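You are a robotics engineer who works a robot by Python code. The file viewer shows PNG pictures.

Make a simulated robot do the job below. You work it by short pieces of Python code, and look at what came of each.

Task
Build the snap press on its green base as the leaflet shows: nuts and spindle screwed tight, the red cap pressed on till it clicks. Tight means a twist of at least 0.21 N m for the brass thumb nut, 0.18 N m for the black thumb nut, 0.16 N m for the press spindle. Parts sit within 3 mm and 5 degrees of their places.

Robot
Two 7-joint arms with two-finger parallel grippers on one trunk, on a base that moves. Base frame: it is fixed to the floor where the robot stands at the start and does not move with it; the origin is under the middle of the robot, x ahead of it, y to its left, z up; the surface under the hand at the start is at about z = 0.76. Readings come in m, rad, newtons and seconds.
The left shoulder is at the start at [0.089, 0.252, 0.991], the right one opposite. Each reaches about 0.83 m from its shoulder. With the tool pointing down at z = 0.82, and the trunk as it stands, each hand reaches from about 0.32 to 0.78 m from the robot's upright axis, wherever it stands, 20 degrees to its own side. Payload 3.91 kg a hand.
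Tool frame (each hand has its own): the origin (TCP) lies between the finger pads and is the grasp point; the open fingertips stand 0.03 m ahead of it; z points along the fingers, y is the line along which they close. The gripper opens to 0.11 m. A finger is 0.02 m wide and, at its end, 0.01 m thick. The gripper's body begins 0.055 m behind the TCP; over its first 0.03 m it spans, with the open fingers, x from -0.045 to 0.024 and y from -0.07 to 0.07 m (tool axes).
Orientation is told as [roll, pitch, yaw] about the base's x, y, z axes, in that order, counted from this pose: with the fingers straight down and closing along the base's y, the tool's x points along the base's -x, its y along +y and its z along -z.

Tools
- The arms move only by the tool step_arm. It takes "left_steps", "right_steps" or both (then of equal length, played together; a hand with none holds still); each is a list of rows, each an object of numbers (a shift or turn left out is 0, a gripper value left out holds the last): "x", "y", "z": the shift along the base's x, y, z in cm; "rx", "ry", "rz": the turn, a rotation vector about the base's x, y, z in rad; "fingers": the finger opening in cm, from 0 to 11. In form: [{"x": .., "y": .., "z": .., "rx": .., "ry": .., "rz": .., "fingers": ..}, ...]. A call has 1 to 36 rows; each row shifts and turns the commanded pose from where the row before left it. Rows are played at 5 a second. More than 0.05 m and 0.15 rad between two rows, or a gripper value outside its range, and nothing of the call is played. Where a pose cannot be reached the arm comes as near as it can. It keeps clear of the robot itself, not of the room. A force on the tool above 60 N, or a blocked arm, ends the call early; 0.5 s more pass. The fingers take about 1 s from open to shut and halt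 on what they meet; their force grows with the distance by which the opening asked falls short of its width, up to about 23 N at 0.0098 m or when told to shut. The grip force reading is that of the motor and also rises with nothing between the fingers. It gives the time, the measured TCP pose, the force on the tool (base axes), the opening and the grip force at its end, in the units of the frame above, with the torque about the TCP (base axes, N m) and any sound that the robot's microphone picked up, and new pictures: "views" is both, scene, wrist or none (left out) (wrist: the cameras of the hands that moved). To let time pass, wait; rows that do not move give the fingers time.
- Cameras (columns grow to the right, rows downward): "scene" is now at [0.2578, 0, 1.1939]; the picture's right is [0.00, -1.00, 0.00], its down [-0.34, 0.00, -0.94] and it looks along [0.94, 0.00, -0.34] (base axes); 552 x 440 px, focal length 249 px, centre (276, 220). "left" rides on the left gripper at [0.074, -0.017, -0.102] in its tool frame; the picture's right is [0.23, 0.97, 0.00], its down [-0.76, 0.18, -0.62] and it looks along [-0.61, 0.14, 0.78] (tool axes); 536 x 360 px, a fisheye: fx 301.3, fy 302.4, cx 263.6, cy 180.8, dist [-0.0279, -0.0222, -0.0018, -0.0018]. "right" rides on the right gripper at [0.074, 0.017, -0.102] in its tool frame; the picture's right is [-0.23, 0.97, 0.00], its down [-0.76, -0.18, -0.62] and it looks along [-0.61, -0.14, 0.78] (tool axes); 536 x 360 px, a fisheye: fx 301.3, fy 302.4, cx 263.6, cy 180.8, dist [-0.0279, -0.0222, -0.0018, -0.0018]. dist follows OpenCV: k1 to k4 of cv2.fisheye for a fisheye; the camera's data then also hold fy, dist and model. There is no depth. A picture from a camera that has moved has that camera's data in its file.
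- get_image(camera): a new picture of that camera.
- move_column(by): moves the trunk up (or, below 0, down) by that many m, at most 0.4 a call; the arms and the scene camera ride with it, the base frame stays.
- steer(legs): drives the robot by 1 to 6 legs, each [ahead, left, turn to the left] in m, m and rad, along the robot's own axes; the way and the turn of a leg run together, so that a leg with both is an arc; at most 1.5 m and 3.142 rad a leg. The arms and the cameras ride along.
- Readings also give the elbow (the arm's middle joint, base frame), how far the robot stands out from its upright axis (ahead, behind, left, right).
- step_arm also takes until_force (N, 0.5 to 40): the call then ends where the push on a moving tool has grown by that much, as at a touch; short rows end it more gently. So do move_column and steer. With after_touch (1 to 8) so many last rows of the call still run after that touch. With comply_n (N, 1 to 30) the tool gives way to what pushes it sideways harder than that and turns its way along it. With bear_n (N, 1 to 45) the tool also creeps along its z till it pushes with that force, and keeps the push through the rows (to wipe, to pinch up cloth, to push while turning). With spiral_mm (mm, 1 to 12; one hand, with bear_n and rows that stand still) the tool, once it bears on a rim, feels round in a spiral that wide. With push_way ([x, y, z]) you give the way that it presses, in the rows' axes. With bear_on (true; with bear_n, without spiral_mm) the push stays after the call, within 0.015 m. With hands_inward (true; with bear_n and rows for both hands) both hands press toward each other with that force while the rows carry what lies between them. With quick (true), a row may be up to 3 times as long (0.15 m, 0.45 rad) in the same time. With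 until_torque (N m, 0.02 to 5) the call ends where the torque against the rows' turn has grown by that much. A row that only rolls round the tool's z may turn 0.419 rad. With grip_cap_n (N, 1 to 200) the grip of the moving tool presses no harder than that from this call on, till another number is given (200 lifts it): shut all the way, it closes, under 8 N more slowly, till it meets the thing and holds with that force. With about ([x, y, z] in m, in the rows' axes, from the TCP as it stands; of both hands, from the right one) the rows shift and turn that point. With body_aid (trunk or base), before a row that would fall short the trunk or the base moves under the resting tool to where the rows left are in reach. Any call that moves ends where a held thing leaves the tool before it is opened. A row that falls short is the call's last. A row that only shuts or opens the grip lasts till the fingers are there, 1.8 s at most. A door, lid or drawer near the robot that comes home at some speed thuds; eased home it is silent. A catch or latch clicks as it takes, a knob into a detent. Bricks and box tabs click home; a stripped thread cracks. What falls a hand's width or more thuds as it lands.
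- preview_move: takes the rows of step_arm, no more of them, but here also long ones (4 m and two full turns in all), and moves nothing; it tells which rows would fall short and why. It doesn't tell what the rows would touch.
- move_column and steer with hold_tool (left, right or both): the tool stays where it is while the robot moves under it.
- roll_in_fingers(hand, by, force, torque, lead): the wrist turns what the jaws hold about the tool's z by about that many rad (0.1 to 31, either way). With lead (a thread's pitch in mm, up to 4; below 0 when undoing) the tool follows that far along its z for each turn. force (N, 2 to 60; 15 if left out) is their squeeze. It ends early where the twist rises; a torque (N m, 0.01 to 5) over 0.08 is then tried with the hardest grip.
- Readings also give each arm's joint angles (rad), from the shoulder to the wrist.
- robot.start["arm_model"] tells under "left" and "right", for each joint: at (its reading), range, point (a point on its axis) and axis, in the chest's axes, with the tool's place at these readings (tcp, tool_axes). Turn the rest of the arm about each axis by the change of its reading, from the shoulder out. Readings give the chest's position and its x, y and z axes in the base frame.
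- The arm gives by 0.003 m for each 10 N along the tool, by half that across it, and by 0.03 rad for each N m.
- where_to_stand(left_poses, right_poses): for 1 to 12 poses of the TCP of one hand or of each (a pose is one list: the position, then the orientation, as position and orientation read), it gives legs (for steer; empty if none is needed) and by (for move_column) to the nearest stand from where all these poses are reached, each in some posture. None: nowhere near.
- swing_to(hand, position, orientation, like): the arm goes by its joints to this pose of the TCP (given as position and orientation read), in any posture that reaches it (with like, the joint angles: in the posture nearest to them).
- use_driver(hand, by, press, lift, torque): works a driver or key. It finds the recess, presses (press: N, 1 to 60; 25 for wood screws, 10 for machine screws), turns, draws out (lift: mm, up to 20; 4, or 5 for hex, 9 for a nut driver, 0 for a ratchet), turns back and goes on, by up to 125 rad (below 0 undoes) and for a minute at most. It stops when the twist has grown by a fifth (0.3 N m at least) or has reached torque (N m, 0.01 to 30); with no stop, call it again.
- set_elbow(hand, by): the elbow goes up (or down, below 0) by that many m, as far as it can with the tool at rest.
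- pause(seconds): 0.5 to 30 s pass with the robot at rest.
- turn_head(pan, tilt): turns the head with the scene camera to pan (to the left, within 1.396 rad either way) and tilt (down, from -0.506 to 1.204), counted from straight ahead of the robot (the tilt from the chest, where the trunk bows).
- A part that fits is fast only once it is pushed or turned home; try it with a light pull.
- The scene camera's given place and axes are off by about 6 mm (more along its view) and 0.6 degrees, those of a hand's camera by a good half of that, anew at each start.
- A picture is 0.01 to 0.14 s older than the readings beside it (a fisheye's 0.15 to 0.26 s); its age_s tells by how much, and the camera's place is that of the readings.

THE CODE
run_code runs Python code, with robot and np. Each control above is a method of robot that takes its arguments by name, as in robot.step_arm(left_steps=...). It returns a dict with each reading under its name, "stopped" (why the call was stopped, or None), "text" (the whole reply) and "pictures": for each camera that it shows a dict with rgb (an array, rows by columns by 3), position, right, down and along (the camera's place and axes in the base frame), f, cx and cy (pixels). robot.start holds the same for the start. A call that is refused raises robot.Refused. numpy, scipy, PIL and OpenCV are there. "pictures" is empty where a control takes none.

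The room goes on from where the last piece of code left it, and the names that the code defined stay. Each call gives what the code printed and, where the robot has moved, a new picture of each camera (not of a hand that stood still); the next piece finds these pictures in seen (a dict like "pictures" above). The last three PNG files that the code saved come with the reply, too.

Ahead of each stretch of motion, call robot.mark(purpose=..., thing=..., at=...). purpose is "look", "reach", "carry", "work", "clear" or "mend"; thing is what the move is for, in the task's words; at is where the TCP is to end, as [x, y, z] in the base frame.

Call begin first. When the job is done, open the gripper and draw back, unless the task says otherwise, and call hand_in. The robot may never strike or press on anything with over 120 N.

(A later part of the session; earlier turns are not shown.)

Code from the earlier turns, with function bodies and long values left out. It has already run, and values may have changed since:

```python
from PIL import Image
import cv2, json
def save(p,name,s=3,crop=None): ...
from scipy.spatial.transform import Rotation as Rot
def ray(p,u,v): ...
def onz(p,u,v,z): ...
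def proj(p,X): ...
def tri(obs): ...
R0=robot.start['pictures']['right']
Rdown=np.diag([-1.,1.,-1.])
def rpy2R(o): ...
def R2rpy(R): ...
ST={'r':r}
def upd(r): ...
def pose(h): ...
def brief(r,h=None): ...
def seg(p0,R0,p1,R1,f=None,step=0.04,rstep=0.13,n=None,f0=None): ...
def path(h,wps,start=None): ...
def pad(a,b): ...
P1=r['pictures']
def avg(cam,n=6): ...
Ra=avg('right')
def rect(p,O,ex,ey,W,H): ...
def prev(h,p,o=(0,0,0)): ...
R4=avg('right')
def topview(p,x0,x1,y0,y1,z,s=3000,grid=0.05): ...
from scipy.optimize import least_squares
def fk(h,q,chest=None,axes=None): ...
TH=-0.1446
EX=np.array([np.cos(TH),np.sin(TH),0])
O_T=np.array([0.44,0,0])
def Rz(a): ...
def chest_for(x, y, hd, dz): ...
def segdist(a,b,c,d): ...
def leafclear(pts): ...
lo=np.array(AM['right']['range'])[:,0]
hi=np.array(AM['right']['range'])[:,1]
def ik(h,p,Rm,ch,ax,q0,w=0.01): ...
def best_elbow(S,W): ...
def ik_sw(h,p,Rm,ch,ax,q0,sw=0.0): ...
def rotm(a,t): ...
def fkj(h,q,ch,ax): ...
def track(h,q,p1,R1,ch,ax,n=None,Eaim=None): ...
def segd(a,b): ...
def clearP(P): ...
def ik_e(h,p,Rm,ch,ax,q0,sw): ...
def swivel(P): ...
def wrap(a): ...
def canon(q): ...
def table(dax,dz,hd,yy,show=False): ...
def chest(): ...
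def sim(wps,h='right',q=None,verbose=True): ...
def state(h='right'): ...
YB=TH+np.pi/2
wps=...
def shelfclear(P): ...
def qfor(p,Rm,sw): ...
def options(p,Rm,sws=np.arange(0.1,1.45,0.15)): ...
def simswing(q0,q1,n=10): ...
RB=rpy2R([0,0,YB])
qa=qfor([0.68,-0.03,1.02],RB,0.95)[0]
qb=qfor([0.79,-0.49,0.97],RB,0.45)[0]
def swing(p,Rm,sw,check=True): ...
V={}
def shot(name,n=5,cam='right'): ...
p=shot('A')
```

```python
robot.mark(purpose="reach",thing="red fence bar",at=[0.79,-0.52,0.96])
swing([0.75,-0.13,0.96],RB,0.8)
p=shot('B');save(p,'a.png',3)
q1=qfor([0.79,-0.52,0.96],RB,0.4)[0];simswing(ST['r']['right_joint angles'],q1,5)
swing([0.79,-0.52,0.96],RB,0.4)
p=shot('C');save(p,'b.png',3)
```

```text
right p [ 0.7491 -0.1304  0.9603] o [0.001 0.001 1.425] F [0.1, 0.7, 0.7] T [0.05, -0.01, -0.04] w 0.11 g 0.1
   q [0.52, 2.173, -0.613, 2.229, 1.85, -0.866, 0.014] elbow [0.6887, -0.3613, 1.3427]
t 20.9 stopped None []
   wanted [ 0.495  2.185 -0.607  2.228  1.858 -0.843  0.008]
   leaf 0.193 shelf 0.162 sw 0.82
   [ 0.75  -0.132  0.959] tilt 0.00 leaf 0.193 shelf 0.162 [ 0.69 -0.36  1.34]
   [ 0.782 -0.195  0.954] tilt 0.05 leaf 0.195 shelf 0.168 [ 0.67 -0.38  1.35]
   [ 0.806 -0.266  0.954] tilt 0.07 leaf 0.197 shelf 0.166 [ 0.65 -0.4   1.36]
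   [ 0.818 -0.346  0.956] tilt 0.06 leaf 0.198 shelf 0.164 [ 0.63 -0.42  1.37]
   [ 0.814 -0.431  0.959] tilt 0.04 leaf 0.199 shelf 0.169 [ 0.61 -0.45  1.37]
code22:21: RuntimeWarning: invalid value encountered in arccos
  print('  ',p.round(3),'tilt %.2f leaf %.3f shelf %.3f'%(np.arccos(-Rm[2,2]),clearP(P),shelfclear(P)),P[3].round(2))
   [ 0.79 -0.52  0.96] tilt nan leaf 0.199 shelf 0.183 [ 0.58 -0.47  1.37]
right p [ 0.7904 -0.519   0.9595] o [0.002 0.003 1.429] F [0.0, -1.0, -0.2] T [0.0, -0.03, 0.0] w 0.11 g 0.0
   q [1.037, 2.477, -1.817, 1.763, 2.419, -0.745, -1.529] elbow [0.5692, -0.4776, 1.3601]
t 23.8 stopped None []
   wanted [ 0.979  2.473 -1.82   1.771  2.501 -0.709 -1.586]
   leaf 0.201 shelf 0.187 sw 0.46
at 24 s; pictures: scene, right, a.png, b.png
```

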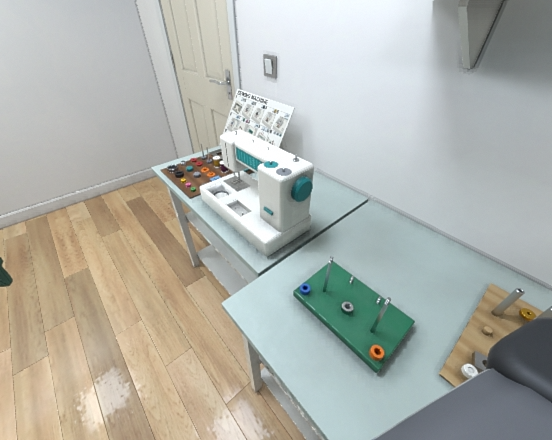

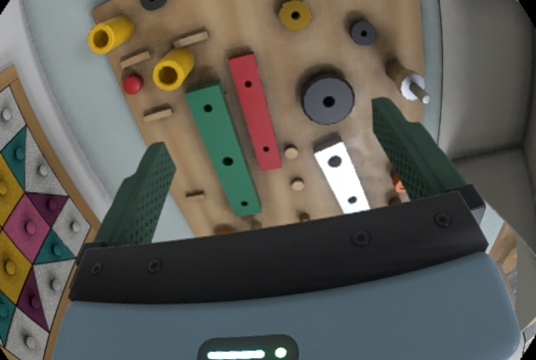

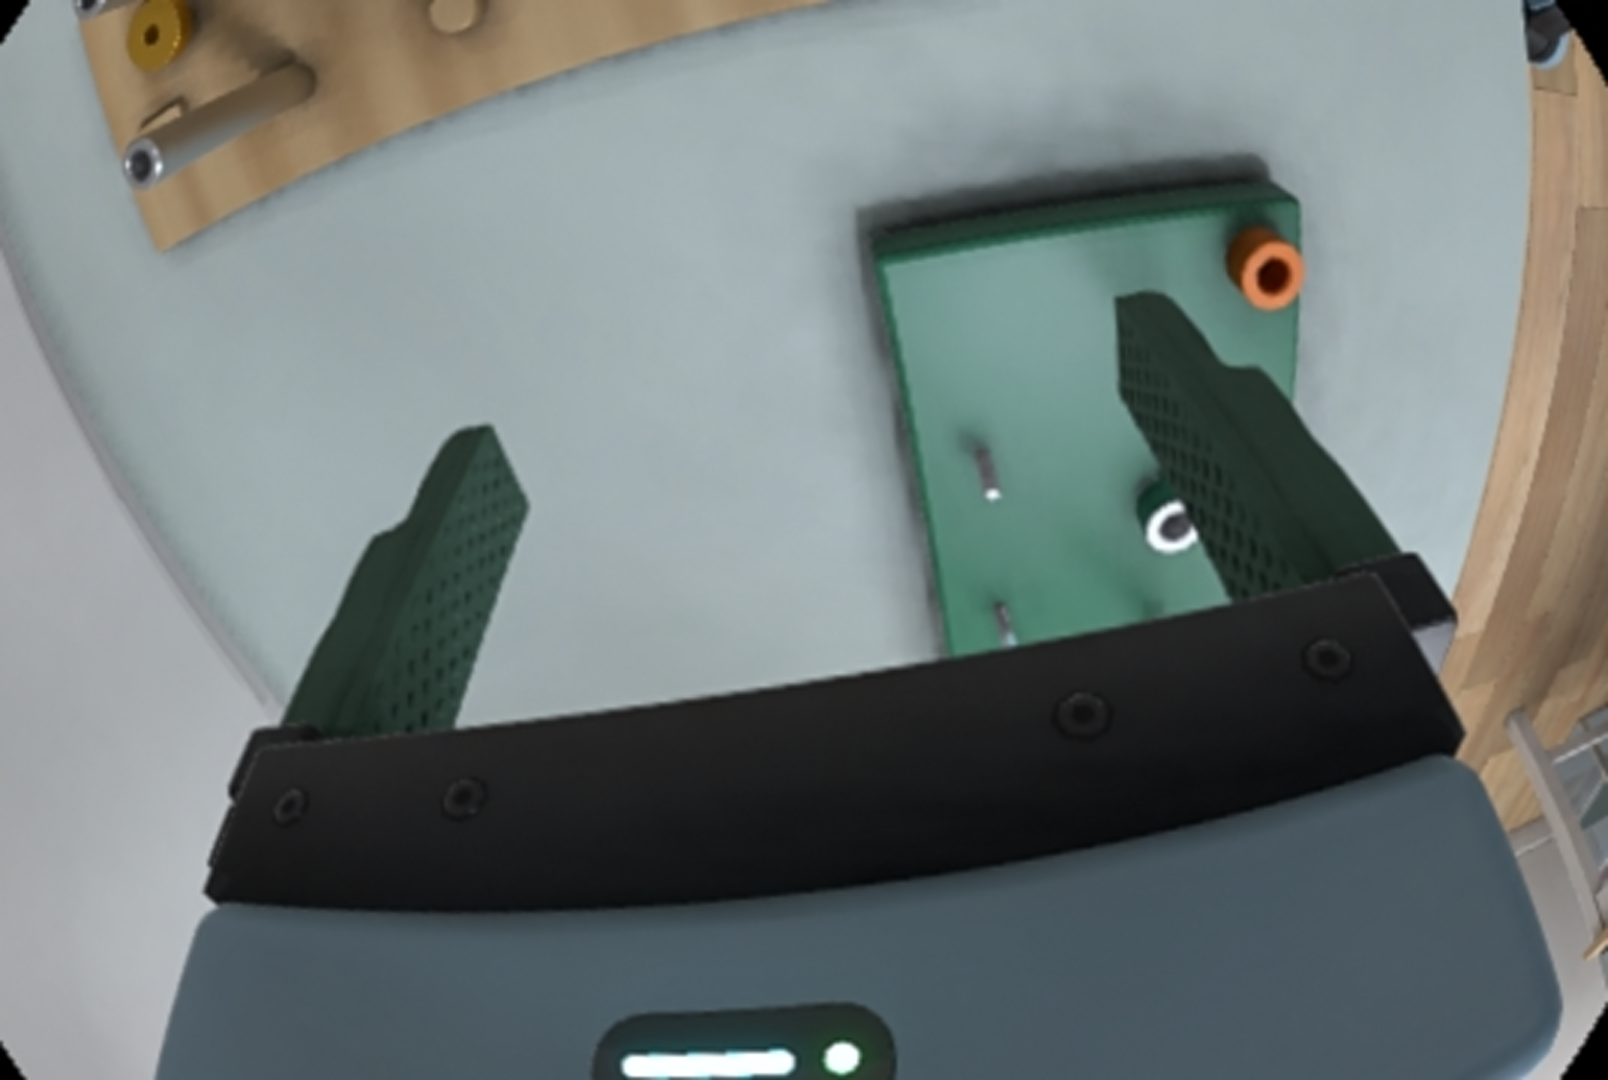

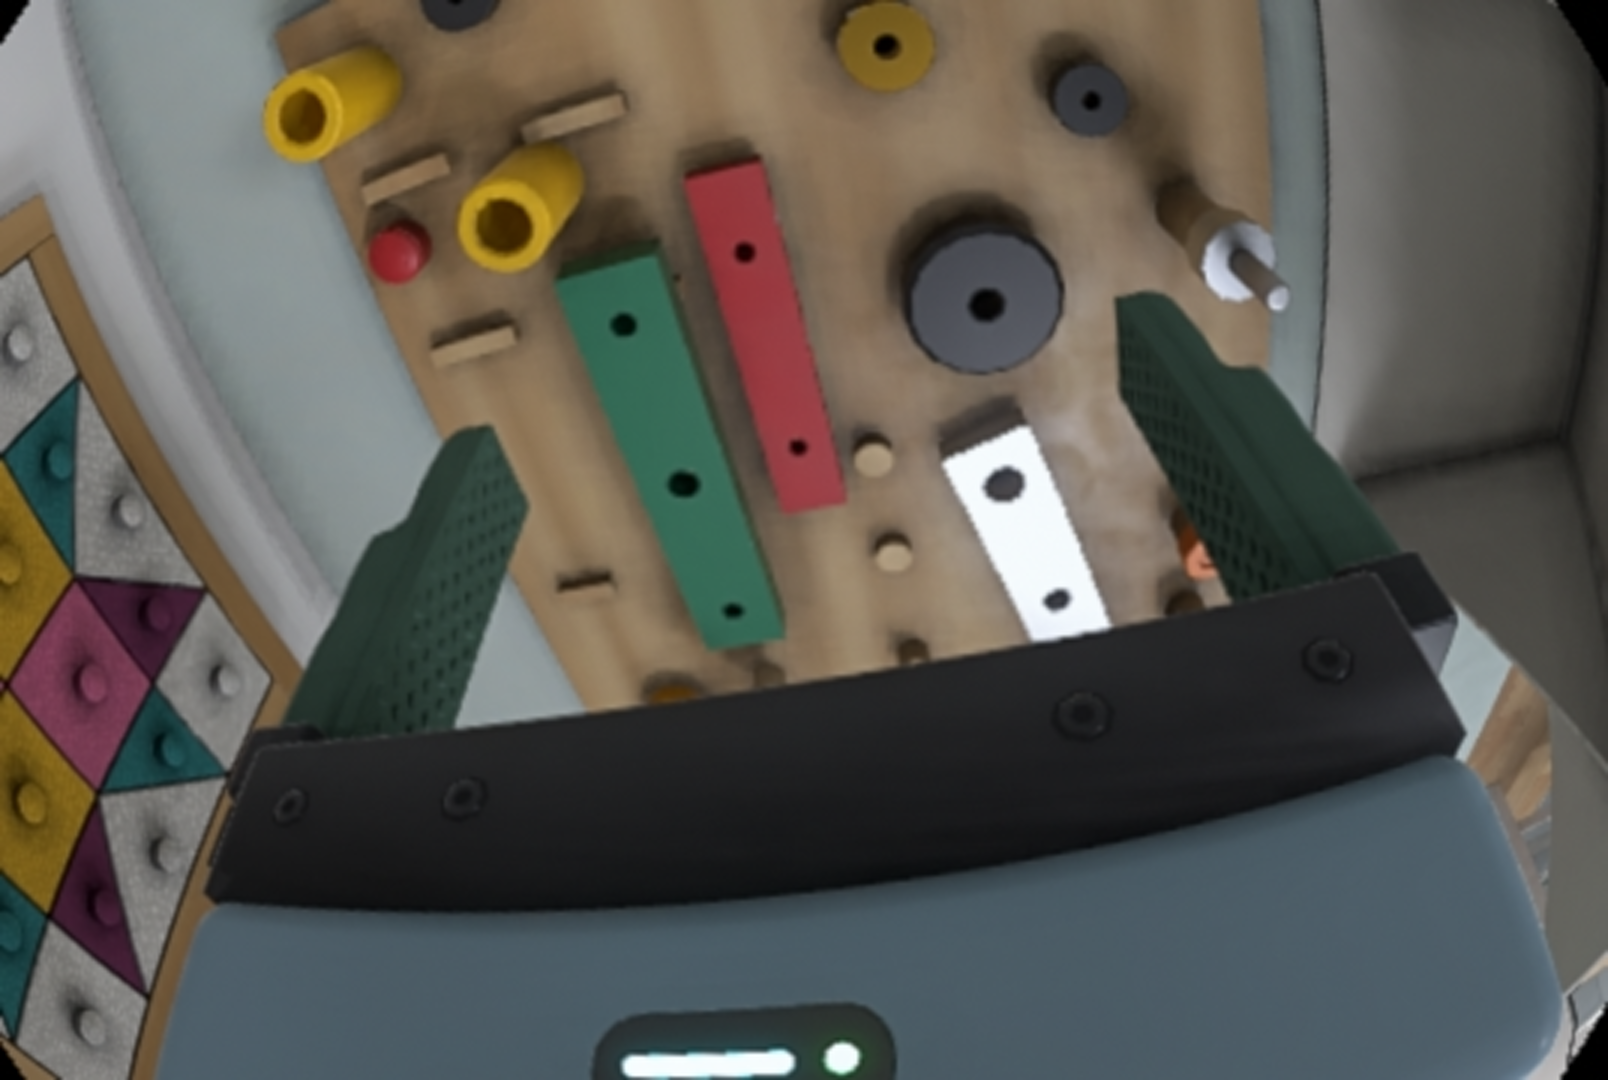

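```python
from scipy.ndimage import map_coordinates, gaussian_filter1d
CAL=np.zeros(6)
def camR(p): return Rot.from_matrix(np.array([p['right'],p['down'],p['along']]).T).as_matrix()
def corr(p,cal=None,dv=None):
    cal=CAL if cal is None else cal
    Rc=camR(p);q=dict(p);pos=np.array(p['position'])+Rc@cal[3:];Rn=Rc@Rot.from_rotvec(cal[:3]).as_matrix()
    if dv is not None:
        D=Rot.from_rotvec(dv[:3]).as_matrix();t=p.get('tcp',pos);pos=t+D@(pos-t)+dv[3:];Rn=D@Rn
    q['position']=pos;q['right'],q['down'],q['along']=Rn.T;return q
def samp(im,uv):
    return np.stack([map_coordinates(im[...,c].astype(float),[uv[...,1],uv[...,0]],order=1,mode='nearest') for c in range(3)],-1)
def onzs(p,uv,z):
    K=np.array([[p['f'],0,p['cx']],[0,p.get('fy',p['f']),p['cy']],[0,0,1]])
    if p.get('model')=='fisheye': xy=cv2.fisheye.undistortPoints(np.array(uv,float)[None],K,np.array(p['dist'],float))[0]
    else: xy=(np.array(uv)-[p['cx'],p['cy']])/p['f']
    d=xy[:,:1]*p['right']+xy[:,1:]*p['down']+p['along'];o=np.array(p['position'])
    return o+d*((z-o[2])/d[:,2])[:,None]
def edges(p,X,N,search):
    a=proj(p,X);b=proj(p,X+N*2e-4);T=np.cross(N,[0,0,1.]);c=proj(p,X+T*2e-4)-a;c/=np.linalg.norm(c,axis=1)[:,None]
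    nn=np.stack([c[:,1],-c[:,0]],1);nn*=np.sign(((b-a)*nn).sum(1))[:,None]
    s=np.arange(-search-1,search+1.01,0.2);uv=a[:,None]+s[None,:,None]*nn[:,None]
    I=gaussian_filter1d(samp(p['rgb'],uv),2.5,axis=1,order=1);G=np.linalg.norm(I,axis=2)
    G2=G*np.exp(-0.5*(s/(1.2*search))**2);G2[:,:5]=0;G2[:,-5:]=0;k=G2.argmax(1);off=[]
    for i,kk in enumerate(k):
        w=G[i,max(kk-5,0):kk+6];ss=s[max(kk-5,0):kk+6];w=np.maximum(w-0.6*w.max(),0)+1e-9;off.append((w*ss).sum()/w.sum())
    return a+np.array(off)[:,None]*nn,G[np.arange(len(k)),k]
def fitc(p,C,r,search=2.5,arc=None,fixr=False,it=4,n=48):
    C=np.array(C,float);ang=np.linspace(0,2*np.pi,n,endpoint=False)
    if arc is not None: ang=np.concatenate([np.linspace(a,b,max(6,int(n*(b-a)/6.28))) for a,b in arc])
    N=np.stack([np.cos(ang),np.sin(ang),0*ang],1)
    for i in range(it):
        uv,g=edges(p,C+r*N,N,search if i<2 else min(search,1.5));X=onzs(p,uv,C[2])[:,:2];w=np.sqrt(np.minimum(g/np.median(g),1.2))
        s=least_squares(lambda x:w*(np.linalg.norm(X-x[:2],axis=1)-(r if fixr else x[2]))*1000,[C[0],C[1],r],loss='cauchy',f_scale=0.2)
        C[:2]=s.x[:2];r=r if fixr else s.x[2]
    return C,r,float(np.median(np.abs(s.fun))),uv
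def px(U,V_,s=3): return (U+.5)/s-.5,(V_+.5)/s-.5
OBS={};DRAW=[]
def mc(view,name,U,V_,z,r,s=3,store=True,**kw):
    p=corr(V[view]);C0=onz(p,*px(U,V_,s),z);C,r,e,uv=fitc(p,C0,r,**kw)
    if store: OBS.setdefault(name,{})[view]=proj(p,C)[0]
    DRAW.append((view,name,C,r,uv));print('%-3s %-8s'%(view,name),C,'r %.4f e %.2f'%(r,e));return C,r
def mw(view,name,C0,r,store=True,**kw):
    p=corr(V[view]);C,r,e,uv=fitc(p,C0,r,**kw)
    if store: OBS.setdefault(name,{})[view]=proj(p,C)[0]
    DRAW.append((view,name,C,r,uv));print('%-3s %-8s'%(view,name),C,'r %.4f e %.2f'%(r,e));return C,r
def sheet(fn='a.png',T=260,cols=6):
    tiles=[]
    for view,name,C,r,uv in DRAW:
        p=corr(V[view]);c=proj(p,C)[0];a=np.linspace(0,6.283,40);cir=proj(p,C+r*np.stack([np.cos(a),np.sin(a),0*a],1))
        h=max(10,1.7*np.abs(cir-c).max());k=T/(2*h);M=np.array([[k,0,T/2-k*c[0]],[0,k,T/2-k*c[1]]])
        im=cv2.warpAffine(p['rgb'],M,(T,T),flags=cv2.INTER_CUBIC)
        for x in (cir-c)*k+T/2: cv2.circle(im,(int(round(x[0])),int(round(x[1]))),1,(255,0,255),-1)
        cv2.putText(im,view+' '+name,(3,15),0,0.55,(0,255,255),2);tiles.append(im)
    cols=min(cols,len(tiles))
    while len(tiles)%cols: tiles.append(np.zeros((T,T,3),np.uint8))
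    Image.fromarray(np.vstack([np.hstack(tiles[i:i+cols]) for i in range(0,len(tiles),cols)])).save(fn);DRAW.clear()
mc('A','orange',977,28,0.805,0.0062);mc('A','anvil',924,297,0.805,0.0125);mc('A','blue',1040,488,0.805,0.0062)
mc('A','postR',939,230,0.93,0.0033);mc('A','studR',711,252,0.815,0.0025);mc('A','studL',765,430,0.815,0.0025)
mc('B','orange',1273,274,0.805,0.0062);mc('B','studR',993,493,0.815,0.0025);mc('B','brass1',152,36,0.785,0.003);mc('B','slv1',143,163,0.885,0.004)
mc('C','redh1',745,251,0.79,0.0032);mc('C','redh2',798,447,0.79,0.0032);mc('C','grn1',624,324,0.795,0.004);mc('C','grn2',684,484,0.795,0.006);mc('C','grn3',733,610,0.795,0.004)
mc('C','wheel',987,303,0.79,0.005);mc('C','brass2',886,45,0.785,0.0035);mc('C','nut1',1092,100,0.79,0.003);mc('C','ram1',1005,483,0.795,0.007);mc('C','ram2',1057,599,0.795,0.006)
mc('C','spr1',504,224,0.835,0.008);mc('C','spr2',302,116,0.835,0.008);mc('C','peg4',873,459,0.79,0.007);mc('C','peg3',893,555,0.79,0.007)
sheet()
for k in V: print(V[k]['Rt'].T@(V[k]['position']-V[k]['tcp']),(V[k]['Rt'].T@camR(V[k])).round(4).tolist())
```

```text
A   orange   [ 0.6049 -0.0523  0.805 ] r 0.0067 e 0.11
A   anvil    [0.6557 0.041  0.805 ] r 0.0126 e 0.19
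A   blue     [0.6335 0.145  0.805 ] r 0.0064 e 0.15
A   postR    [ 0.6464 -0.0297  0.93  ] r 0.0029 e 0.10
A   studR    [ 0.7213 -0.0077  0.815 ] r 0.0019 e 0.07
A   studL    [0.7324 0.069  0.815 ] r 0.0021 e 0.04
B   orange   [ 0.6077 -0.0575  0.805 ] r 0.0067 e 0.07
B   studR    [ 0.7237 -0.0134  0.815 ] r 0.0020 e 0.05
B   brass1   [ 0.9319 -0.2948  0.785 ] r 0.0039 e 0.08
B   slv1     [ 0.8772 -0.2341  0.885 ] r 0.0040 e 0.09
C   redh1    [ 0.8121 -0.5054  0.79  ] r 0.0032 e 0.05
C   redh2    [ 0.8228 -0.4306  0.79  ] r 0.0030 e 0.08
C   grn1     [ 0.8575 -0.4991  0.795 ] r 0.0042 e 0.05
C   grn2     [ 0.8659 -0.4342  0.795 ] r 0.0056 e 0.12
C   grn3     [ 0.8738 -0.3712  0.795 ] r 0.0036 e 0.08
C   wheel    [ 0.7444 -0.4606  0.79  ] r 0.0060 e 0.07
C   brass2   [ 0.7474 -0.552   0.785 ] r 0.0039 e 0.05
C   nut1     [ 0.6922 -0.5183  0.79  ] r 0.0029 e 0.06
C   ram1     [ 0.7566 -0.3915  0.795 ] r 0.0076 e 0.13
C   ram2     [ 0.7483 -0.3271  0.795 ] r 0.0056 e 0.14
C   spr1     [ 0.8607 -0.5533  0.835 ] r 0.0082 e 0.10
C   spr2     [ 0.899  -0.6118  0.835 ] r 0.0080 e 0.09
C   peg4     [ 0.7993 -0.4157  0.79  ] r 0.0069 e 0.11
C   peg3     [ 0.8059 -0.3697  0.79  ] r 0.0068 e 0.13
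[ 0.0748  0.0166 -0.1012] [[-0.2283, -0.7601, -0.6083], [0.9736, -0.1785, -0.1424], [-0.0004, -0.6248, 0.7808]]
[ 0.0732  0.0162 -0.1013] [[-0.228, -0.7622, -0.6058], [0.9737, -0.1767, -0.1441], [0.0028, -0.6227, 0.7824]]
[ 0.0767  0.017  -0.1028] [[-0.2279, -0.7609, -0.6075], [0.9737, -0.1794, -0.1407], [-0.0019, -0.6236, 0.7818]]
at 24 s; pictures: a.png
```

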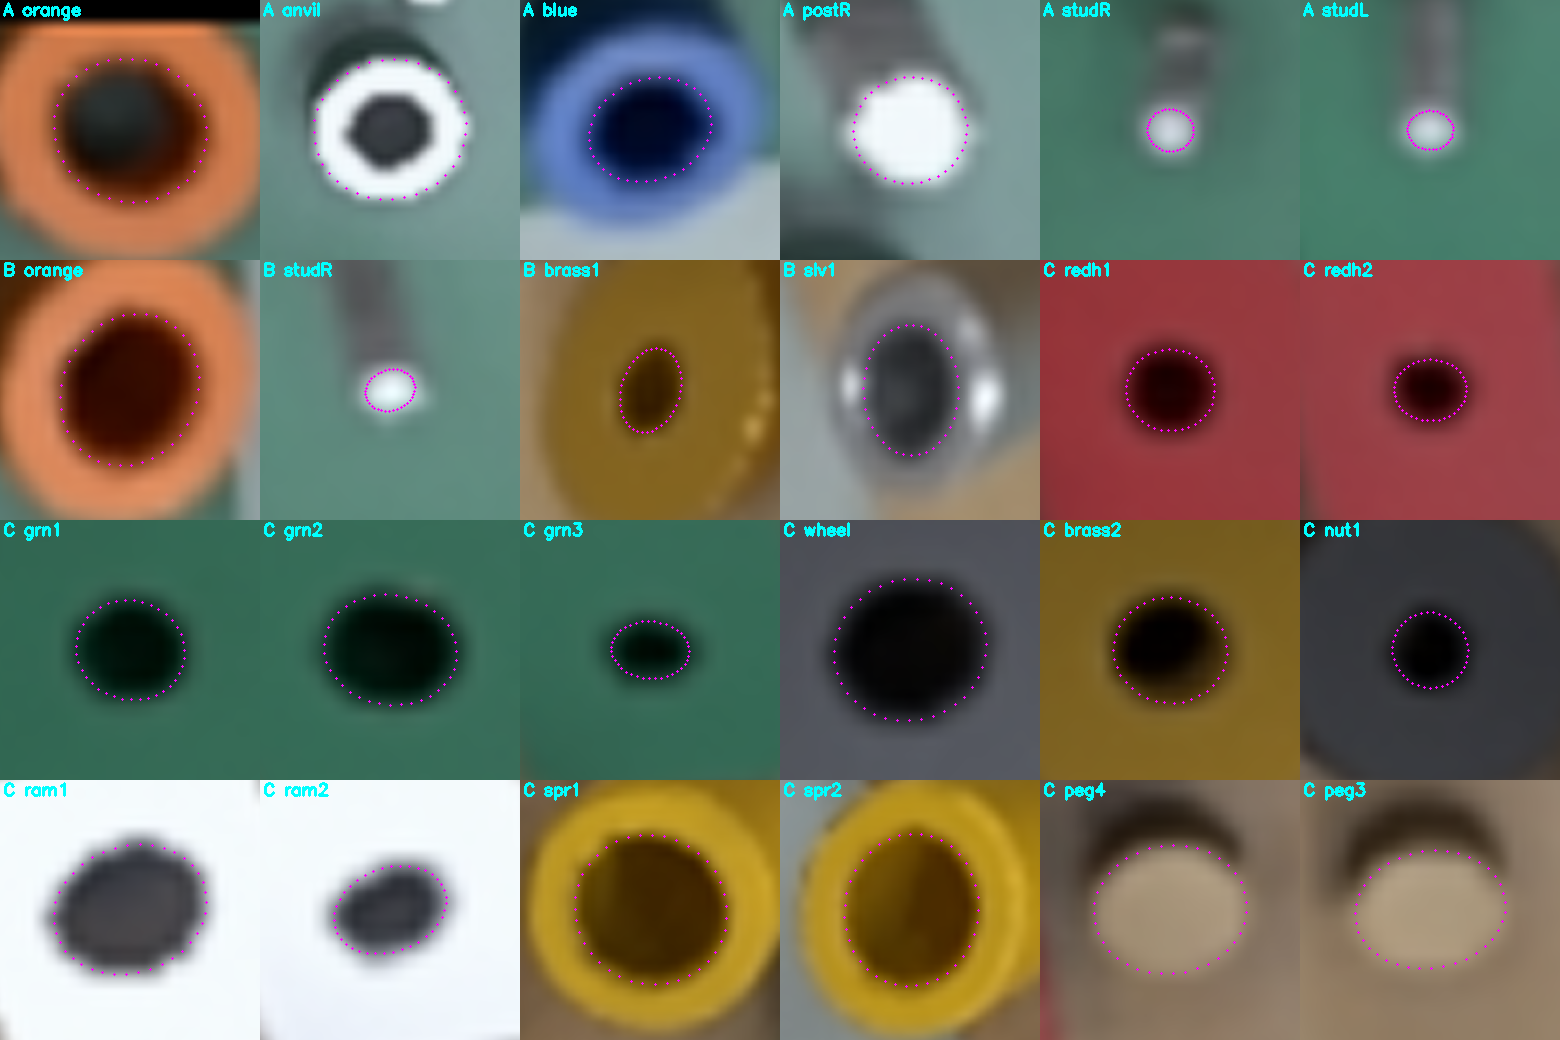

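```python
g=robot.get_image(camera='right');print([k for k in g]);print(g.get('text'))
pp=g['pictures']['right'] if 'pictures' in g else g
print(pp['position'],pp['along'],V['C']['position'],V['C']['along'],seen['right']['position'])
g=robot.preview_move(right_steps=[{'x':0}]);print([k for k in g])
```

```text
['stopped', 'text', 'taken', 'pictures']
taken
[ 0.763  -0.5923  1.0626] [ 0.2233  0.5794 -0.7839] [ 0.763  -0.5923  1.0626] [ 0.2233  0.5794 -0.7839] [ 0.763  -0.5923  1.0626]
['stopped', 'text', 'every row is in reach', 'pictures']
at 24 s; pictures: scene
```

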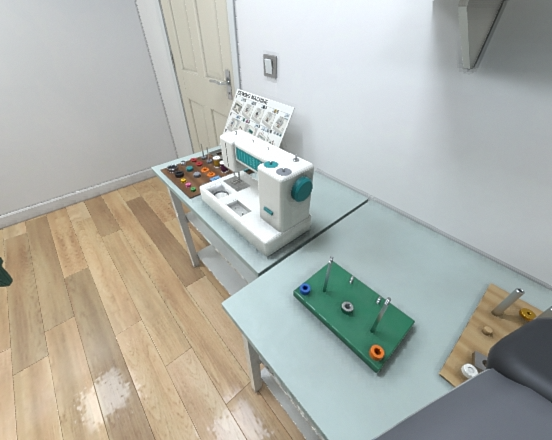

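```python
r=upd(robot.pause(seconds=0.5));brief(r,'right')
p=avg('right',1);t,Rt=pose('right')
print(p['position'],Rt.T@(p['position']-t),(Rt.T@camR(p)).round(4).tolist())
for pp,t,o in ((R0,robot.start['right_position'],robot.start['right_orientation']),(P1['right'],[0.4001,-0.3284,1.211],[0.001,0,0.002]),(R4,[0.3989,-0.3304,1.3899],[-0.001,0.002,0.002])):
    Rt=rpy2R(o);print(Rt.T@(pp['position']-t),(Rt.T@camR(pp)).round(4).tolist())
```

```text
right p [ 0.7904 -0.5187  0.9595] o [0.002 0.003 1.429] F [0.3, -0.7, -0.9] T [0.02, 0.0, 0.0] w 0.11 g 0.0
   q [1.035, 2.477, -1.815, 1.763, 2.419, -0.745, -1.527] elbow [0.5692, -0.4776, 1.3601]
t 24.4 stopped None []
[ 0.7631 -0.592   1.0627] [ 0.0767  0.0169 -0.1029] [[-0.2278, -0.761, -0.6074], [0.9737, -0.1795, -0.1402], [-0.0023, -0.6234, 0.7819]]
[ 0.0737  0.016  -0.1022] [[-0.2289, -0.7615, -0.6064], [0.9734, -0.1801, -0.1413], [-0.0016, -0.6226, 0.7825]]
[ 0.074   0.0171 -0.1011] [[-0.2289, -0.7611, -0.607], [0.9735, -0.1798, -0.1416], [-0.0014, -0.6232, 0.782]]
[ 0.0717  0.0178 -0.102 ] [[-0.2279, -0.76, -0.6086], [0.9737, -0.1787, -0.1416], [-0.0011, -0.6248, 0.7808]]
at 24 s; pictures: scene
```

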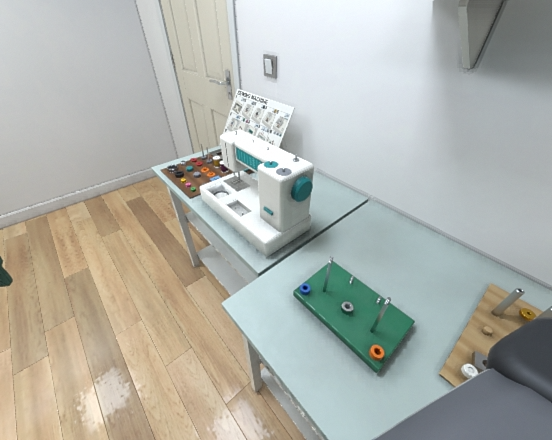

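```python
CT=np.array([0.0740,0.0170,-0.1018]);CR=Rot.from_matrix(np.array([[-0.2283,-0.7609,-0.6074],[0.9736,-0.1793,-0.1416],[-0.0011,-0.6236,0.7817]])).as_matrix()
CMD={'p':np.array([0.79,-0.52,0.96]),'R':RB.copy()}
def move(wps,check=True,**kw):
    # straight rows from the commanded pose
    if check:
        ch,ax=chest();q=np.array(ST['r']['right_joint angles']);p,Rm=CMD['p'],CMD['R'];mc_=9
        for w in wps:
            p=np.array(w.get('p',p),float);Rm=rpy2R(w['o']) if 'o' in w else w.get('R',Rm)
            q,e,o=track('right',q,p,Rm,ch,ax);mc_=min(mc_,min(clearP(P) for _,P in o))
            assert e<0.003,('reach',e,q)
        assert mc_>0.075,('leaflet',mc_)
    rows=path('right',wps,start=(CMD['p'],CMD['R']))
    r=upd(robot.step_arm(right_steps=rows,**kw))
    p,Rm=CMD['p'],CMD['R']
    for w in wps:
        p=np.array(w.get('p',p),float);Rm=rpy2R(w['o']) if 'o' in w else w.get('R',Rm)
    CMD['p'],CMD['R']=p,Rm
    if r['stopped'] or any(k in kw for k in('bear_n','spiral_mm','comply_n')): CMD['p'],CMD['R']=pose('right')
    brief(r,'right');state();return r
def swing(p,Rm,sw):
    q,P=qfor(p,Rm,sw);m=np.minimum(q-lo,hi-q);assert m.min()>0,(q,m)
    ch,ax=chest();q0=np.array(ST['r']['right_joint angles']);zs=[];cl=[]
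    for t in np.linspace(0,1,12):
        a,b,P,A,J=fkj('right',q0*(1-t)+q*t,ch,ax);zs.append(a[2]);cl.append(clearP(P))
    assert min(cl)>0.075 and min(zs)>min(zs[0],zs[-1])-0.015,(min(cl),zs)
    r=upd(robot.swing_to(hand='right',position=[float(x) for x in p],orientation=[float(x) for x in R2rpy(Rm)],like=[float(x) for x in q]))
    CMD['p'],CMD['R']=np.array(p,float),Rm.copy()
    brief(r,'right');state();return r
def shot(name,n=4,cam='right'):
    p=avg(cam,n);p['rtcp'],p['rRt']=pose('right');p['cmd']=CMD['p'].copy();p['cmdR']=CMD['R'].copy();p['w']=ST['r']['right_width']
    if cam=='right':
        p['Rt']=camR(p)@CR.T;p['tcp']=p['position']-p['Rt']@CT
        print(name,'cam-tcp - cmd',((p['tcp']-p['cmd'])*1000).round(1),'read - cmd',((p['rtcp']-p['cmd'])*1000).round(1),'rot',(1000*Rot.from_matrix(p['Rt']@p['cmdR'].T).as_rotvec()).round(1),(1000*Rot.from_matrix(p['rRt']@p['cmdR'].T).as_rotvec()).round(1))
    V[name]=p;return p
for k,c in (('A',[0.68,-0.03,1.02]),('B',[0.75,-0.13,0.96]),('C',[0.79,-0.52,0.96])):
    p=V[k];p['rtcp'],p['rRt']=p['tcp'],p['Rt'];p['cmd']=np.array(c);p['cmdR']=RB;p['Rt']=camR(p)@CR.T;p['tcp']=p['position']-p['Rt']@CT
robot.mark(purpose="reach",thing="red fence bar",at=[0.819,-0.463,0.865])
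move([dict(p=[0.819,-0.463,0.865],f=3.4,step=0.025)])
p=shot('D');save(p,'a.png',3)
```

```text
right p [ 0.8196 -0.4637  0.8649] o [0.   0.   1.43] F [-0.2, -0.1, -0.3] T [-0.03, 0.02, 0.0] w 0.0338 g 0.0
   q [0.977, 2.201, -1.813, 1.74, 2.36, -0.529, -1.335] elbow [0.6451, -0.4608, 1.3105]
t 25.8 stopped None ["right joints allow a turn about the tool's z of: [4.712, -1.92]"]
   leaf 0.191 shelf 0.193 sw 0.37
D cam-tcp - cmd [ 1.6 -0.5 -1.4] read - cmd [ 0.6 -0.7 -0.1] rot [-3.1 -1.4  4.2] [0.  0.  3.8]
at 26 s; pictures: scene, right, a.png
```

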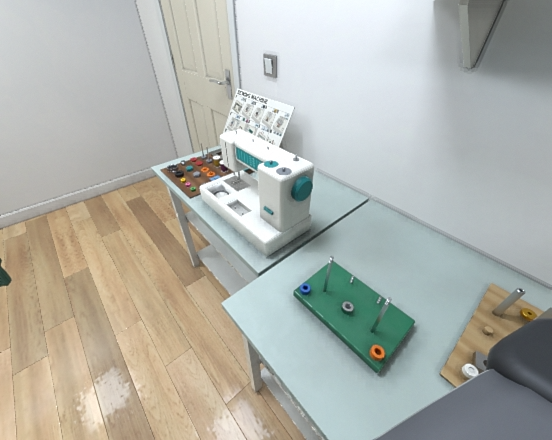

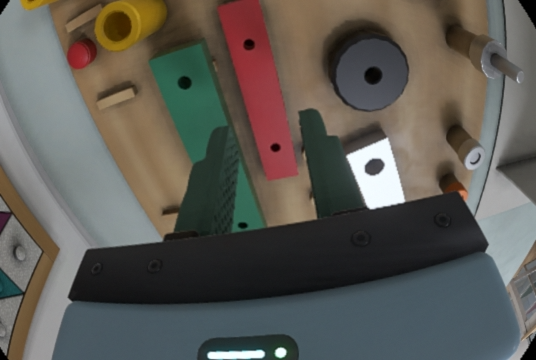

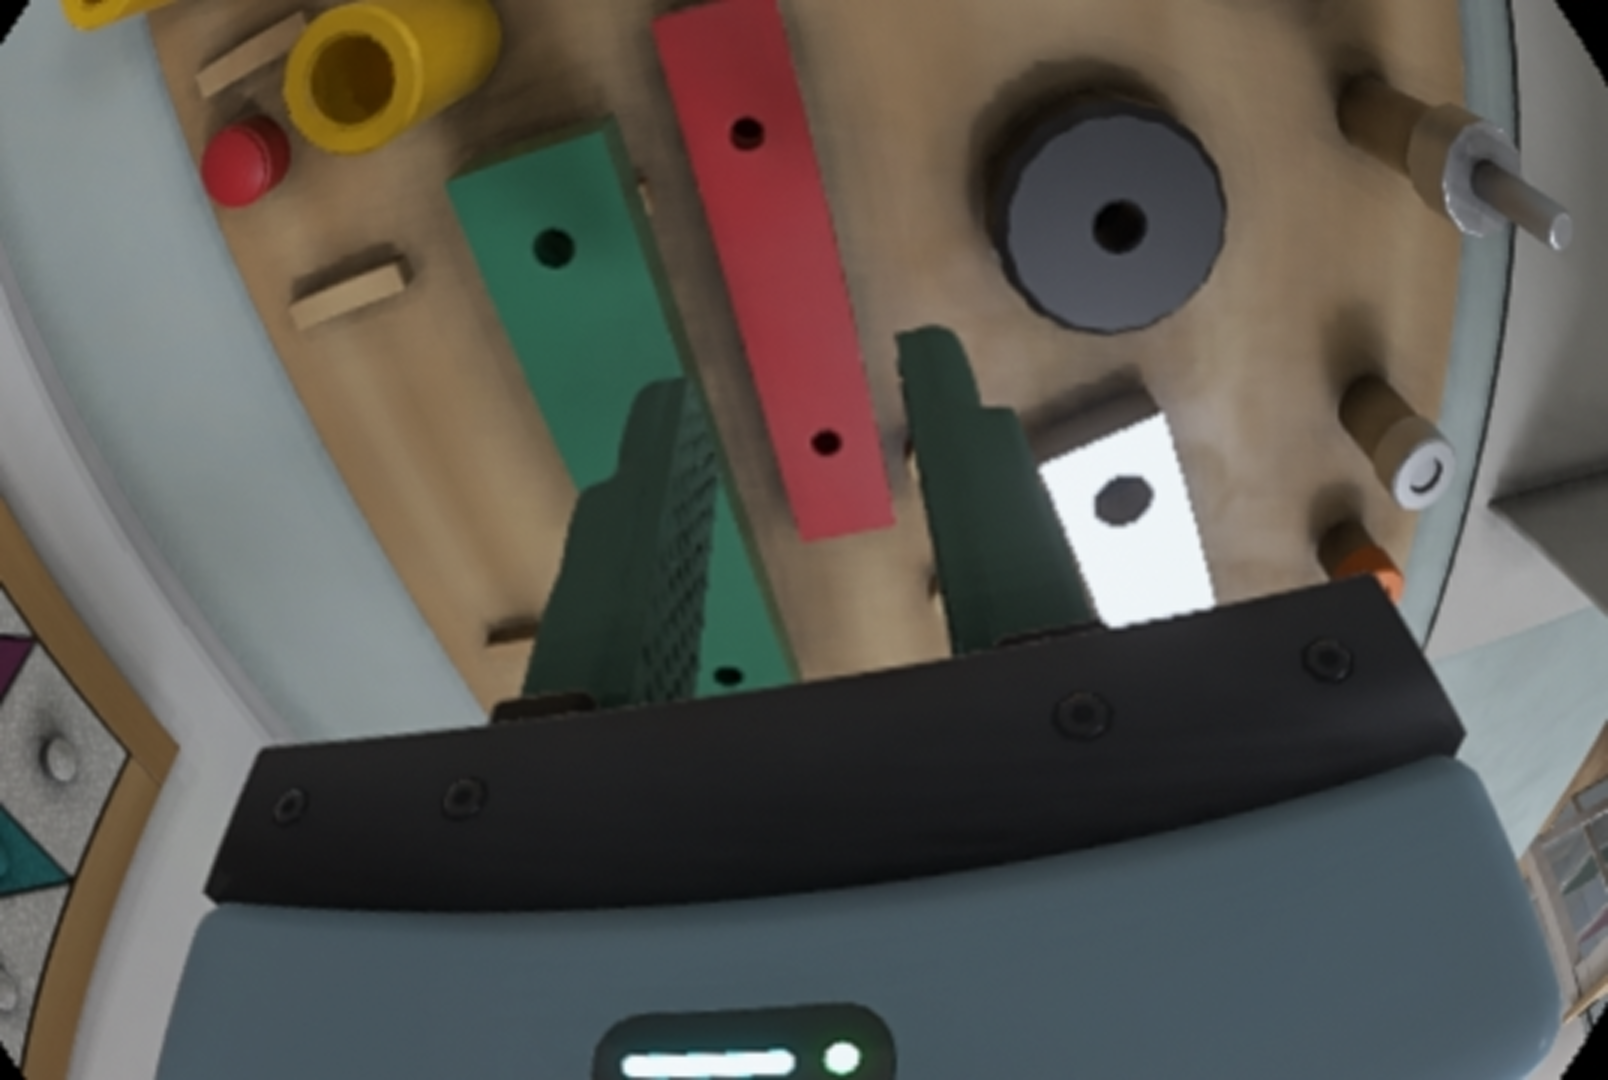

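```python
def toolcam(p,t,Rt,cal=None):
    cal=CAL if cal is None else cal
    q=dict(p);Rc=Rt@CR;q['position']=t+Rt@(CT+cal[3:]);q['right'],q['down'],q['along']=(Rc@Rot.from_rotvec(cal[:3]).as_matrix()).T;return q
def prior(p):
    ts=[p['tcp'],p['rtcp']]+([p['cmd']] if p.get('free',True) else [])
    return np.mean(ts,0),Rot.from_matrix(np.array([p['Rt'],p['rRt']])).mean().as_matrix()
def vpose(p,dv=None):
    t,Rt=prior(p);dv=p.get('dv',np.zeros(6)) if dv is None else dv
    return t+dv[3:],Rot.from_rotvec(dv[:3]).as_matrix()@Rt
def corr(p,cal=None,dv=None):
    if 'tcp' not in p: return p
    return toolcam(p,*vpose(p,dv),cal)
def handcam(p,cal=None):
    # camera in a frame with the TCP at the origin and the tool pointing straight down, yaw 0
    return toolcam(p,np.zeros(3),Rdown,cal)
for k,p in(('R4',R4),('Ra',Ra),('R0',R0)):
    p['Rt']=camR(p)@CR.T;p['tcp']=p['position']-p['Rt']@CT;p['rRt']=Rdown;p['free']=False
    p['rtcp']=np.array({'R4':[0.3998,-0.3304,1.3899],'Ra':[0.4001,-0.3284,1.211],'R0':[0.4015,-0.296,1.0762]}[k]);V[k]=p
mc('D','redh1',747,132,0.783,0.0032);mc('D','redh2',826,442,0.783,0.0032);mc('D','grn1',554,247,0.79,0.004);mc('D','grn3',728,677,0.79,0.004)
mc('D','wheel',1119,226,0.79,0.006);mc('D','ram1',1124,499,0.79,0.0075);mc('D','spr1',353,79,0.83,0.008);mc('D','spindle',1561,229,0.87,0.003);mc('C','spindle',1277,296,0.87,0.003)
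mc('D','updie',1424,471,0.82,0.01)
for n,C,rr in [('redh1',(0.810,-0.498,0.78),.003),('redh2',(0.822,-0.42,0.78),.003),('grn1',(0.866,-0.497,0.78),.004),('grn2',(0.873,-0.4265,0.78),.006),('grn3',(0.880,-0.356,0.78),.004),('ram1',(0.7545,-0.3755,0.78),.0075),('ram2',(0.7455,-0.3067,0.78),.006),('ram3',(0.737,-0.238,0.78),.0075),('spr1',(0.896,-0.5595,0.78),.009),('spr2',(0.941,-0.625,0.78),.009),('brass2',(0.746,-0.548,0.78),.004)]:
    mw('R4',n,C,rr,search=1.5)
sheet()
for w,(k) in((0.11,'A'),(0.034,'D')):
    hc=handcam(V[k])
    for sx in(1,-1):
        for sy in(-1,1):
            print(w,sx,sy,(proj(hc,Rdown@np.array([0.01*sx,sy*w/2,0.03]))[0]+.5)*3-.5)
```

```text
D   redh1    [ 0.8157 -0.4997  0.783 ] r 0.0035 e 0.06
D   redh2    [ 0.8266 -0.4237  0.783 ] r 0.0034 e 0.05
D   grn1     [ 0.8614 -0.4946  0.79  ] r 0.0045 e 0.03
D   grn3     [ 0.8779 -0.3651  0.79  ] r 0.0039 e 0.08
D   wheel    [ 0.7481 -0.4575  0.79  ] r 0.0061 e 0.07
D   ram1     [ 0.7604 -0.3858  0.79  ] r 0.0079 e 0.14
D   spr1     [ 0.8632 -0.5462  0.83  ] r 0.0079 e 0.06
D   spindle  [ 0.6915 -0.4763  0.87  ] r 0.0032 e 0.06
C   spindle  [ 0.675  -0.4772  0.87  ] r 0.0031 e 0.08
D   updie    [ 0.6857 -0.3897  0.82  ] r 0.0098 e 0.09
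R4  redh1    [ 0.8096 -0.498   0.78  ] r 0.0035 e 0.09
R4  redh2    [ 0.8219 -0.4199  0.78  ] r 0.0040 e 0.19
R4  grn1     [ 0.8659 -0.4976  0.78  ] r 0.0037 e 0.27
R4  grn2     [ 0.872  -0.4267  0.78  ] r 0.0056 e 0.20
R4  grn3     [ 0.8791 -0.3565  0.78  ] r 0.0045 e 0.15
R4  ram1     [ 0.7541 -0.376   0.78  ] r 0.0073 e 0.16
R4  ram2     [ 0.7447 -0.307   0.78  ] r 0.0049 e 0.26
R4  ram3     [ 0.7364 -0.238   0.78  ] r 0.0077 e 0.21
R4  spr1     [ 0.895  -0.5596  0.78  ] r 0.0080 e 0.19
R4  spr2     [ 0.9394 -0.6268  0.78  ] r 0.0080 e 0.34
R4  brass2   [ 0.745  -0.5487  0.78  ] r 0.0043 e 0.13
0.11 1 -1 [477.9209 426.7741]
0.11 1 1 [1107.5215  295.2073]
0.11 -1 -1 [520.1779 514.6929]
0.11 -1 1 [1113.3135  398.9   ]
0.034 1 -1 [679.0501 376.9775]
0.034 1 1 [881.8323 334.1696]
0.034 -1 -1 [712.1547 474.1458]
0.034 -1 1 [902.3234 436.868 ]
at 26 s; pictures: a.png
```

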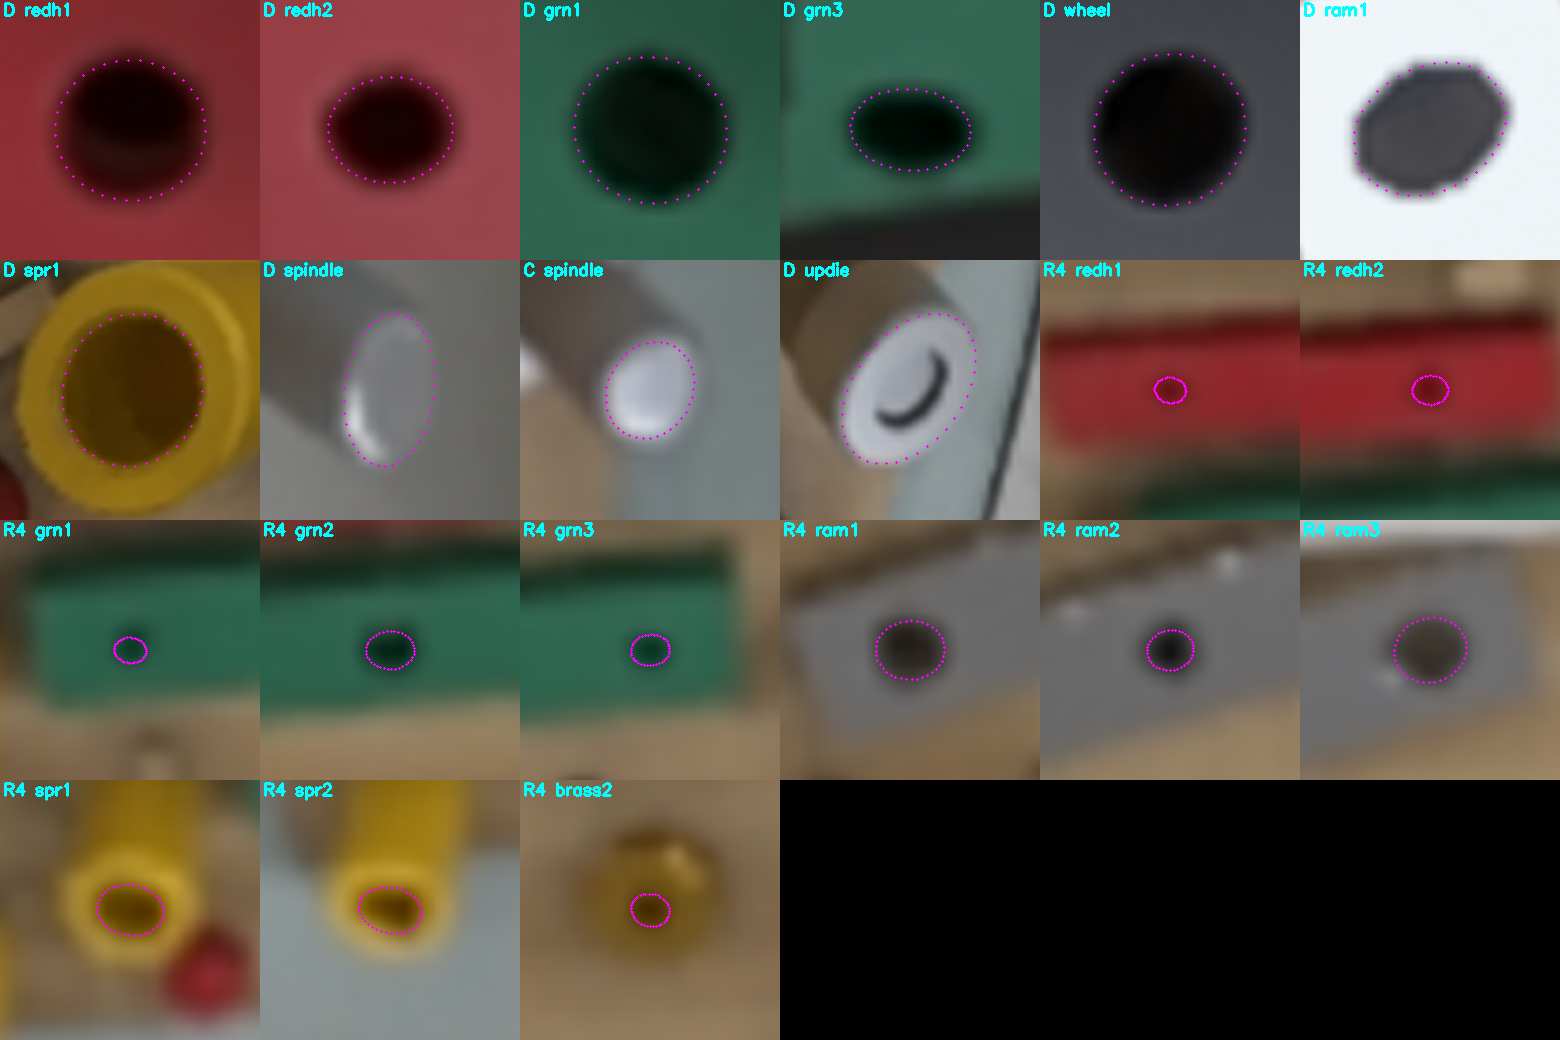

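```python
from scipy.sparse import lil_matrix
FT=[(0.11,1,-1,492,425),(0.11,-1,-1,529,505),(0.11,1,1,1116,297),(0.11,-1,1,1119,397),(0.034,1,-1,686,378),(0.034,1,1,896,334)]
PT={};ZP={};EXTRA=[]
SIG={'R4':(3e-3,3e-3),'Ra':(3e-3,3e-3),'R0':(3e-3,3e-3)}
def ba(names=None,verbose=True,fixcal=False):
    global CAL
    names=[n for n in (names or OBS) if len(OBS[n])>=2 or n in ZP]
    views=sorted({v for n in names for v in OBS[n]})
    X0=[]
    for n in names:
        if n in PT: X0.append(PT[n])
        elif len(OBS[n])>=2: X0.append(tri([(corr(V[v]),*uv) for v,uv in OBS[n].items()])[0])
        else: v,uv=list(OBS[n].items())[0];X0.append(onz(corr(V[v]),*uv,ZP[n][0]))
    pri={v:prior(V[v]) for v in views};idx={v:[i for i,n in enumerate(names) if v in OBS[n]] for v in views}
    uvs={v:np.array([OBS[names[i]][v] for i in idx[v]]) for v in views};nv=len(views)
    cal0=CAL.copy()
    def f(x,det=False):
        cal=x[:6];a=x[6];X=x[7+6*nv:].reshape(-1,3);res=[];D={}
        for j,v in enumerate(views):
            dv=x[7+6*j:13+6*j];t,Rt=pri[v]
            c=toolcam(V[v],t+dv[3:],Rot.from_rotvec(dv[:3]).as_matrix()@Rt,cal)
            e=proj(c,X[idx[v]])-uvs[v];D[v]=e;e=e.ravel()/0.3;res.append(np.sign(e)*np.sqrt(2*(np.sqrt(1+e*e/2)-1)*2))
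            sr,st=SIG.get(v,(1.5e-3,0.6e-3));res.append(np.r_[dv[:3]/sr,dv[3:]/st])
        hc=handcam(V['A'],cal)
        e=np.array([proj(hc,Rdown@np.array([a*sx,sy*w/2,0.03]))[0]-px(U,W) for w,sx,sy,U,W in FT]);D['ft']=e;res.append(e.ravel()/0.8)
        res.append(np.r_[cal[:3]/0.006,cal[3:]/0.003,(a-0.01)/0.002] if not fixcal else np.r_[(cal-cal0)/1e-6,(a-0.009)/0.002])
        Pn=dict(zip(names,X))
        res.append([(Pn[n][2]-ZP[n][0])/ZP[n][1] for n in names if n in ZP])
        for g in EXTRA:
            try: res.append(np.atleast_1d(g(Pn)))
            except KeyError: pass
        return D if det else np.concatenate(res)
    x0=np.r_[CAL,0.009,np.concatenate([V[v].get('dv',np.zeros(6)) for v in views]),np.ravel(X0)]
    s=least_squares(f,x0,x_scale=1e-3,max_nfev=25);x=s.x;CAL=x[:6].copy()
    cov=np.linalg.inv(s.jac.T@s.jac);sd=np.sqrt(np.diag(cov))
    for j,v in enumerate(views):V[v]['dv']=x[7+6*j:13+6*j].copy()
    for i,n in enumerate(names):PT[n]=x[7+6*nv+3*i:10+6*nv+3*i].copy()
    D=f(x,True)
    print('cal',(CAL*1000).round(2),'sd',(sd[:6]*1000).round(2),'a %.4f'%x[6],'cost %.1f n %d'%(2*s.cost,len(s.fun)-len(x)))
    if verbose:
        for v in views:print(' ',v,(V[v]['dv']*1000).round(1),'rms %.2f'%np.sqrt((D[v]**2).mean()),[names[i] for i,e in zip(idx[v],D[v]) if np.abs(e).max()>0.7])
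        print('  ft',D['ft'].round(1).tolist())
        for i,n in enumerate(names):print('  %-8s'%n,PT[n],(sd[7+6*nv+3*i:10+6*nv+3*i]*1000).round(1),len(OBS[n]))
for v in('R4','Ra','R0'):
    for n,C,rr in [('orange',(0.604,-0.052,0.803),.0066),('blue',(0.634,0.147,0.803),.0066),('anvil',(0.656,0.043,0.803),.0125)]:
        c=proj(corr(V[v]),C)[0]
        if not(v=='R0' and n=='orange'): mw(v,n,C,rr,search=2.0)
sheet()
EXTRA=[lambda P:[(P['redh1'][2]-P['redh2'][2])/2e-4],lambda P:[(P['grn1'][2]-P['grn2'][2])/2e-4,(P['grn3'][2]-P['grn2'][2])/2e-4],lambda P:(P['grn1']+P['grn3']-2*P['grn2'])[:2]/2e-4,lambda P:[(P['ram1'][2]-P['ram2'][2])/2e-4],lambda P:[(P['spr1'][2]-P['spr2'][2])/2e-4],lambda P:[(P['orange'][2]-P['blue'][2])/2e-4],lambda P:[(P['studR'][2]-P['studL'][2])/2e-4]]
ZP['studL']=(0.81,0.05)
ba()
```

```text
R4  orange   [ 0.6017 -0.0551  0.803 ] r 0.0058 e 0.07
R4  blue     [0.631  0.1488 0.803 ] r 0.0065 e 0.48
R4  anvil    [0.6538 0.0404 0.803 ] r 0.0135 e 0.19
Ra  orange   [ 0.6007 -0.0547  0.803 ] r 0.0061 e 0.10
Ra  blue     [0.63   0.1483 0.803 ] r 0.0068 e 0.27
Ra  anvil    [0.6522 0.0406 0.803 ] r 0.0129 e 0.28
R0  blue     [0.6316 0.1415 0.803 ] r 0.0093 e 0.53
R0  anvil    [0.6534 0.0404 0.803 ] r 0.0098 e 0.38
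cal [-4.57  0.39 -4.55  1.09 -1.45 -0.92] sd [2.78 2.72 2.37 0.53 0.48 0.56] a 0.0095 cost 60.0 n 61
  A [-0.7  0.2  0.2 -0.2 -0.6 -0. ] rms 0.09 []
  B [ 0.5 -0.4 -0.6  0.4  0.5  0.1] rms 0.09 []
  C [ 1.  -0.7 -0.4  0.5 -0.1  0.5] rms 0.17 []
  D [-0.6  0.3  0.7 -0.7  0.1 -0.6] rms 0.10 []
  R0 [ 0.8  0.6  1.4 -2.6 -0.7  1.1] rms 0.54 ['blue']
  R4 [ 1.  -0.2  0.4 -0.1  2.3 -0.7] rms 0.31 ['grn1']
  Ra [-0.1 -0.1 -0.4  0.5  1.4 -0.5] rms 0.12 []
  ft [[-0.7, -0.2], [-0.0, 0.8], [-0.2, 0.4], [0.3, -0.6], [1.7, -0.6], [-1.2, 0.4]]
  orange   [ 0.6049 -0.0519  0.7967] [0.8 0.8 1.8] 4
  anvil    [0.657  0.0451 0.7964] [0.9 1.3 2.2] 4
  blue     [0.6337 0.1524 0.7967] [1.  1.7 1.8] 4
  studR    [ 0.7251 -0.0048  0.8062] [0.7 1.1 2. ] 2
  studL    [0.7364 0.0748 0.8062] [0.9 1.5 2. ] 1
  redh1    [ 0.8179 -0.4987  0.7754] [0.6 0.7 1.4] 3
  redh2    [ 0.8291 -0.4192  0.7754] [0.7 0.9 1.4] 3
  grn1     [ 0.8654 -0.4931  0.7832] [0.7 0.7 1.4] 3
  grn2     [ 0.8739 -0.4252  0.7831] [0.8 0.9 1.4] 2
  grn3     [ 0.8824 -0.3573  0.783 ] [0.9 1.2 1.4] 3
  wheel    [ 0.7463 -0.4536  0.7793] [0.7 1.3 2.5] 2
  brass2   [ 0.7501 -0.5497  0.7781] [0.6 0.7 1.8] 2
  ram1     [ 0.7587 -0.3755  0.7774] [0.6 0.9 1.2] 3
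  ram2     [ 0.7495 -0.3064  0.7773] [0.8 1.1 1.2] 2
  spr1     [ 0.8734 -0.5481  0.8136] [1.  0.6 1.8] 3
  spr2     [ 0.9158 -0.6122  0.8136] [1.3 0.8 1.8] 2
  spindle  [ 0.6645 -0.4618  0.8436] [1.  0.9 1.4] 2
at 26 s; pictures: a.png
```

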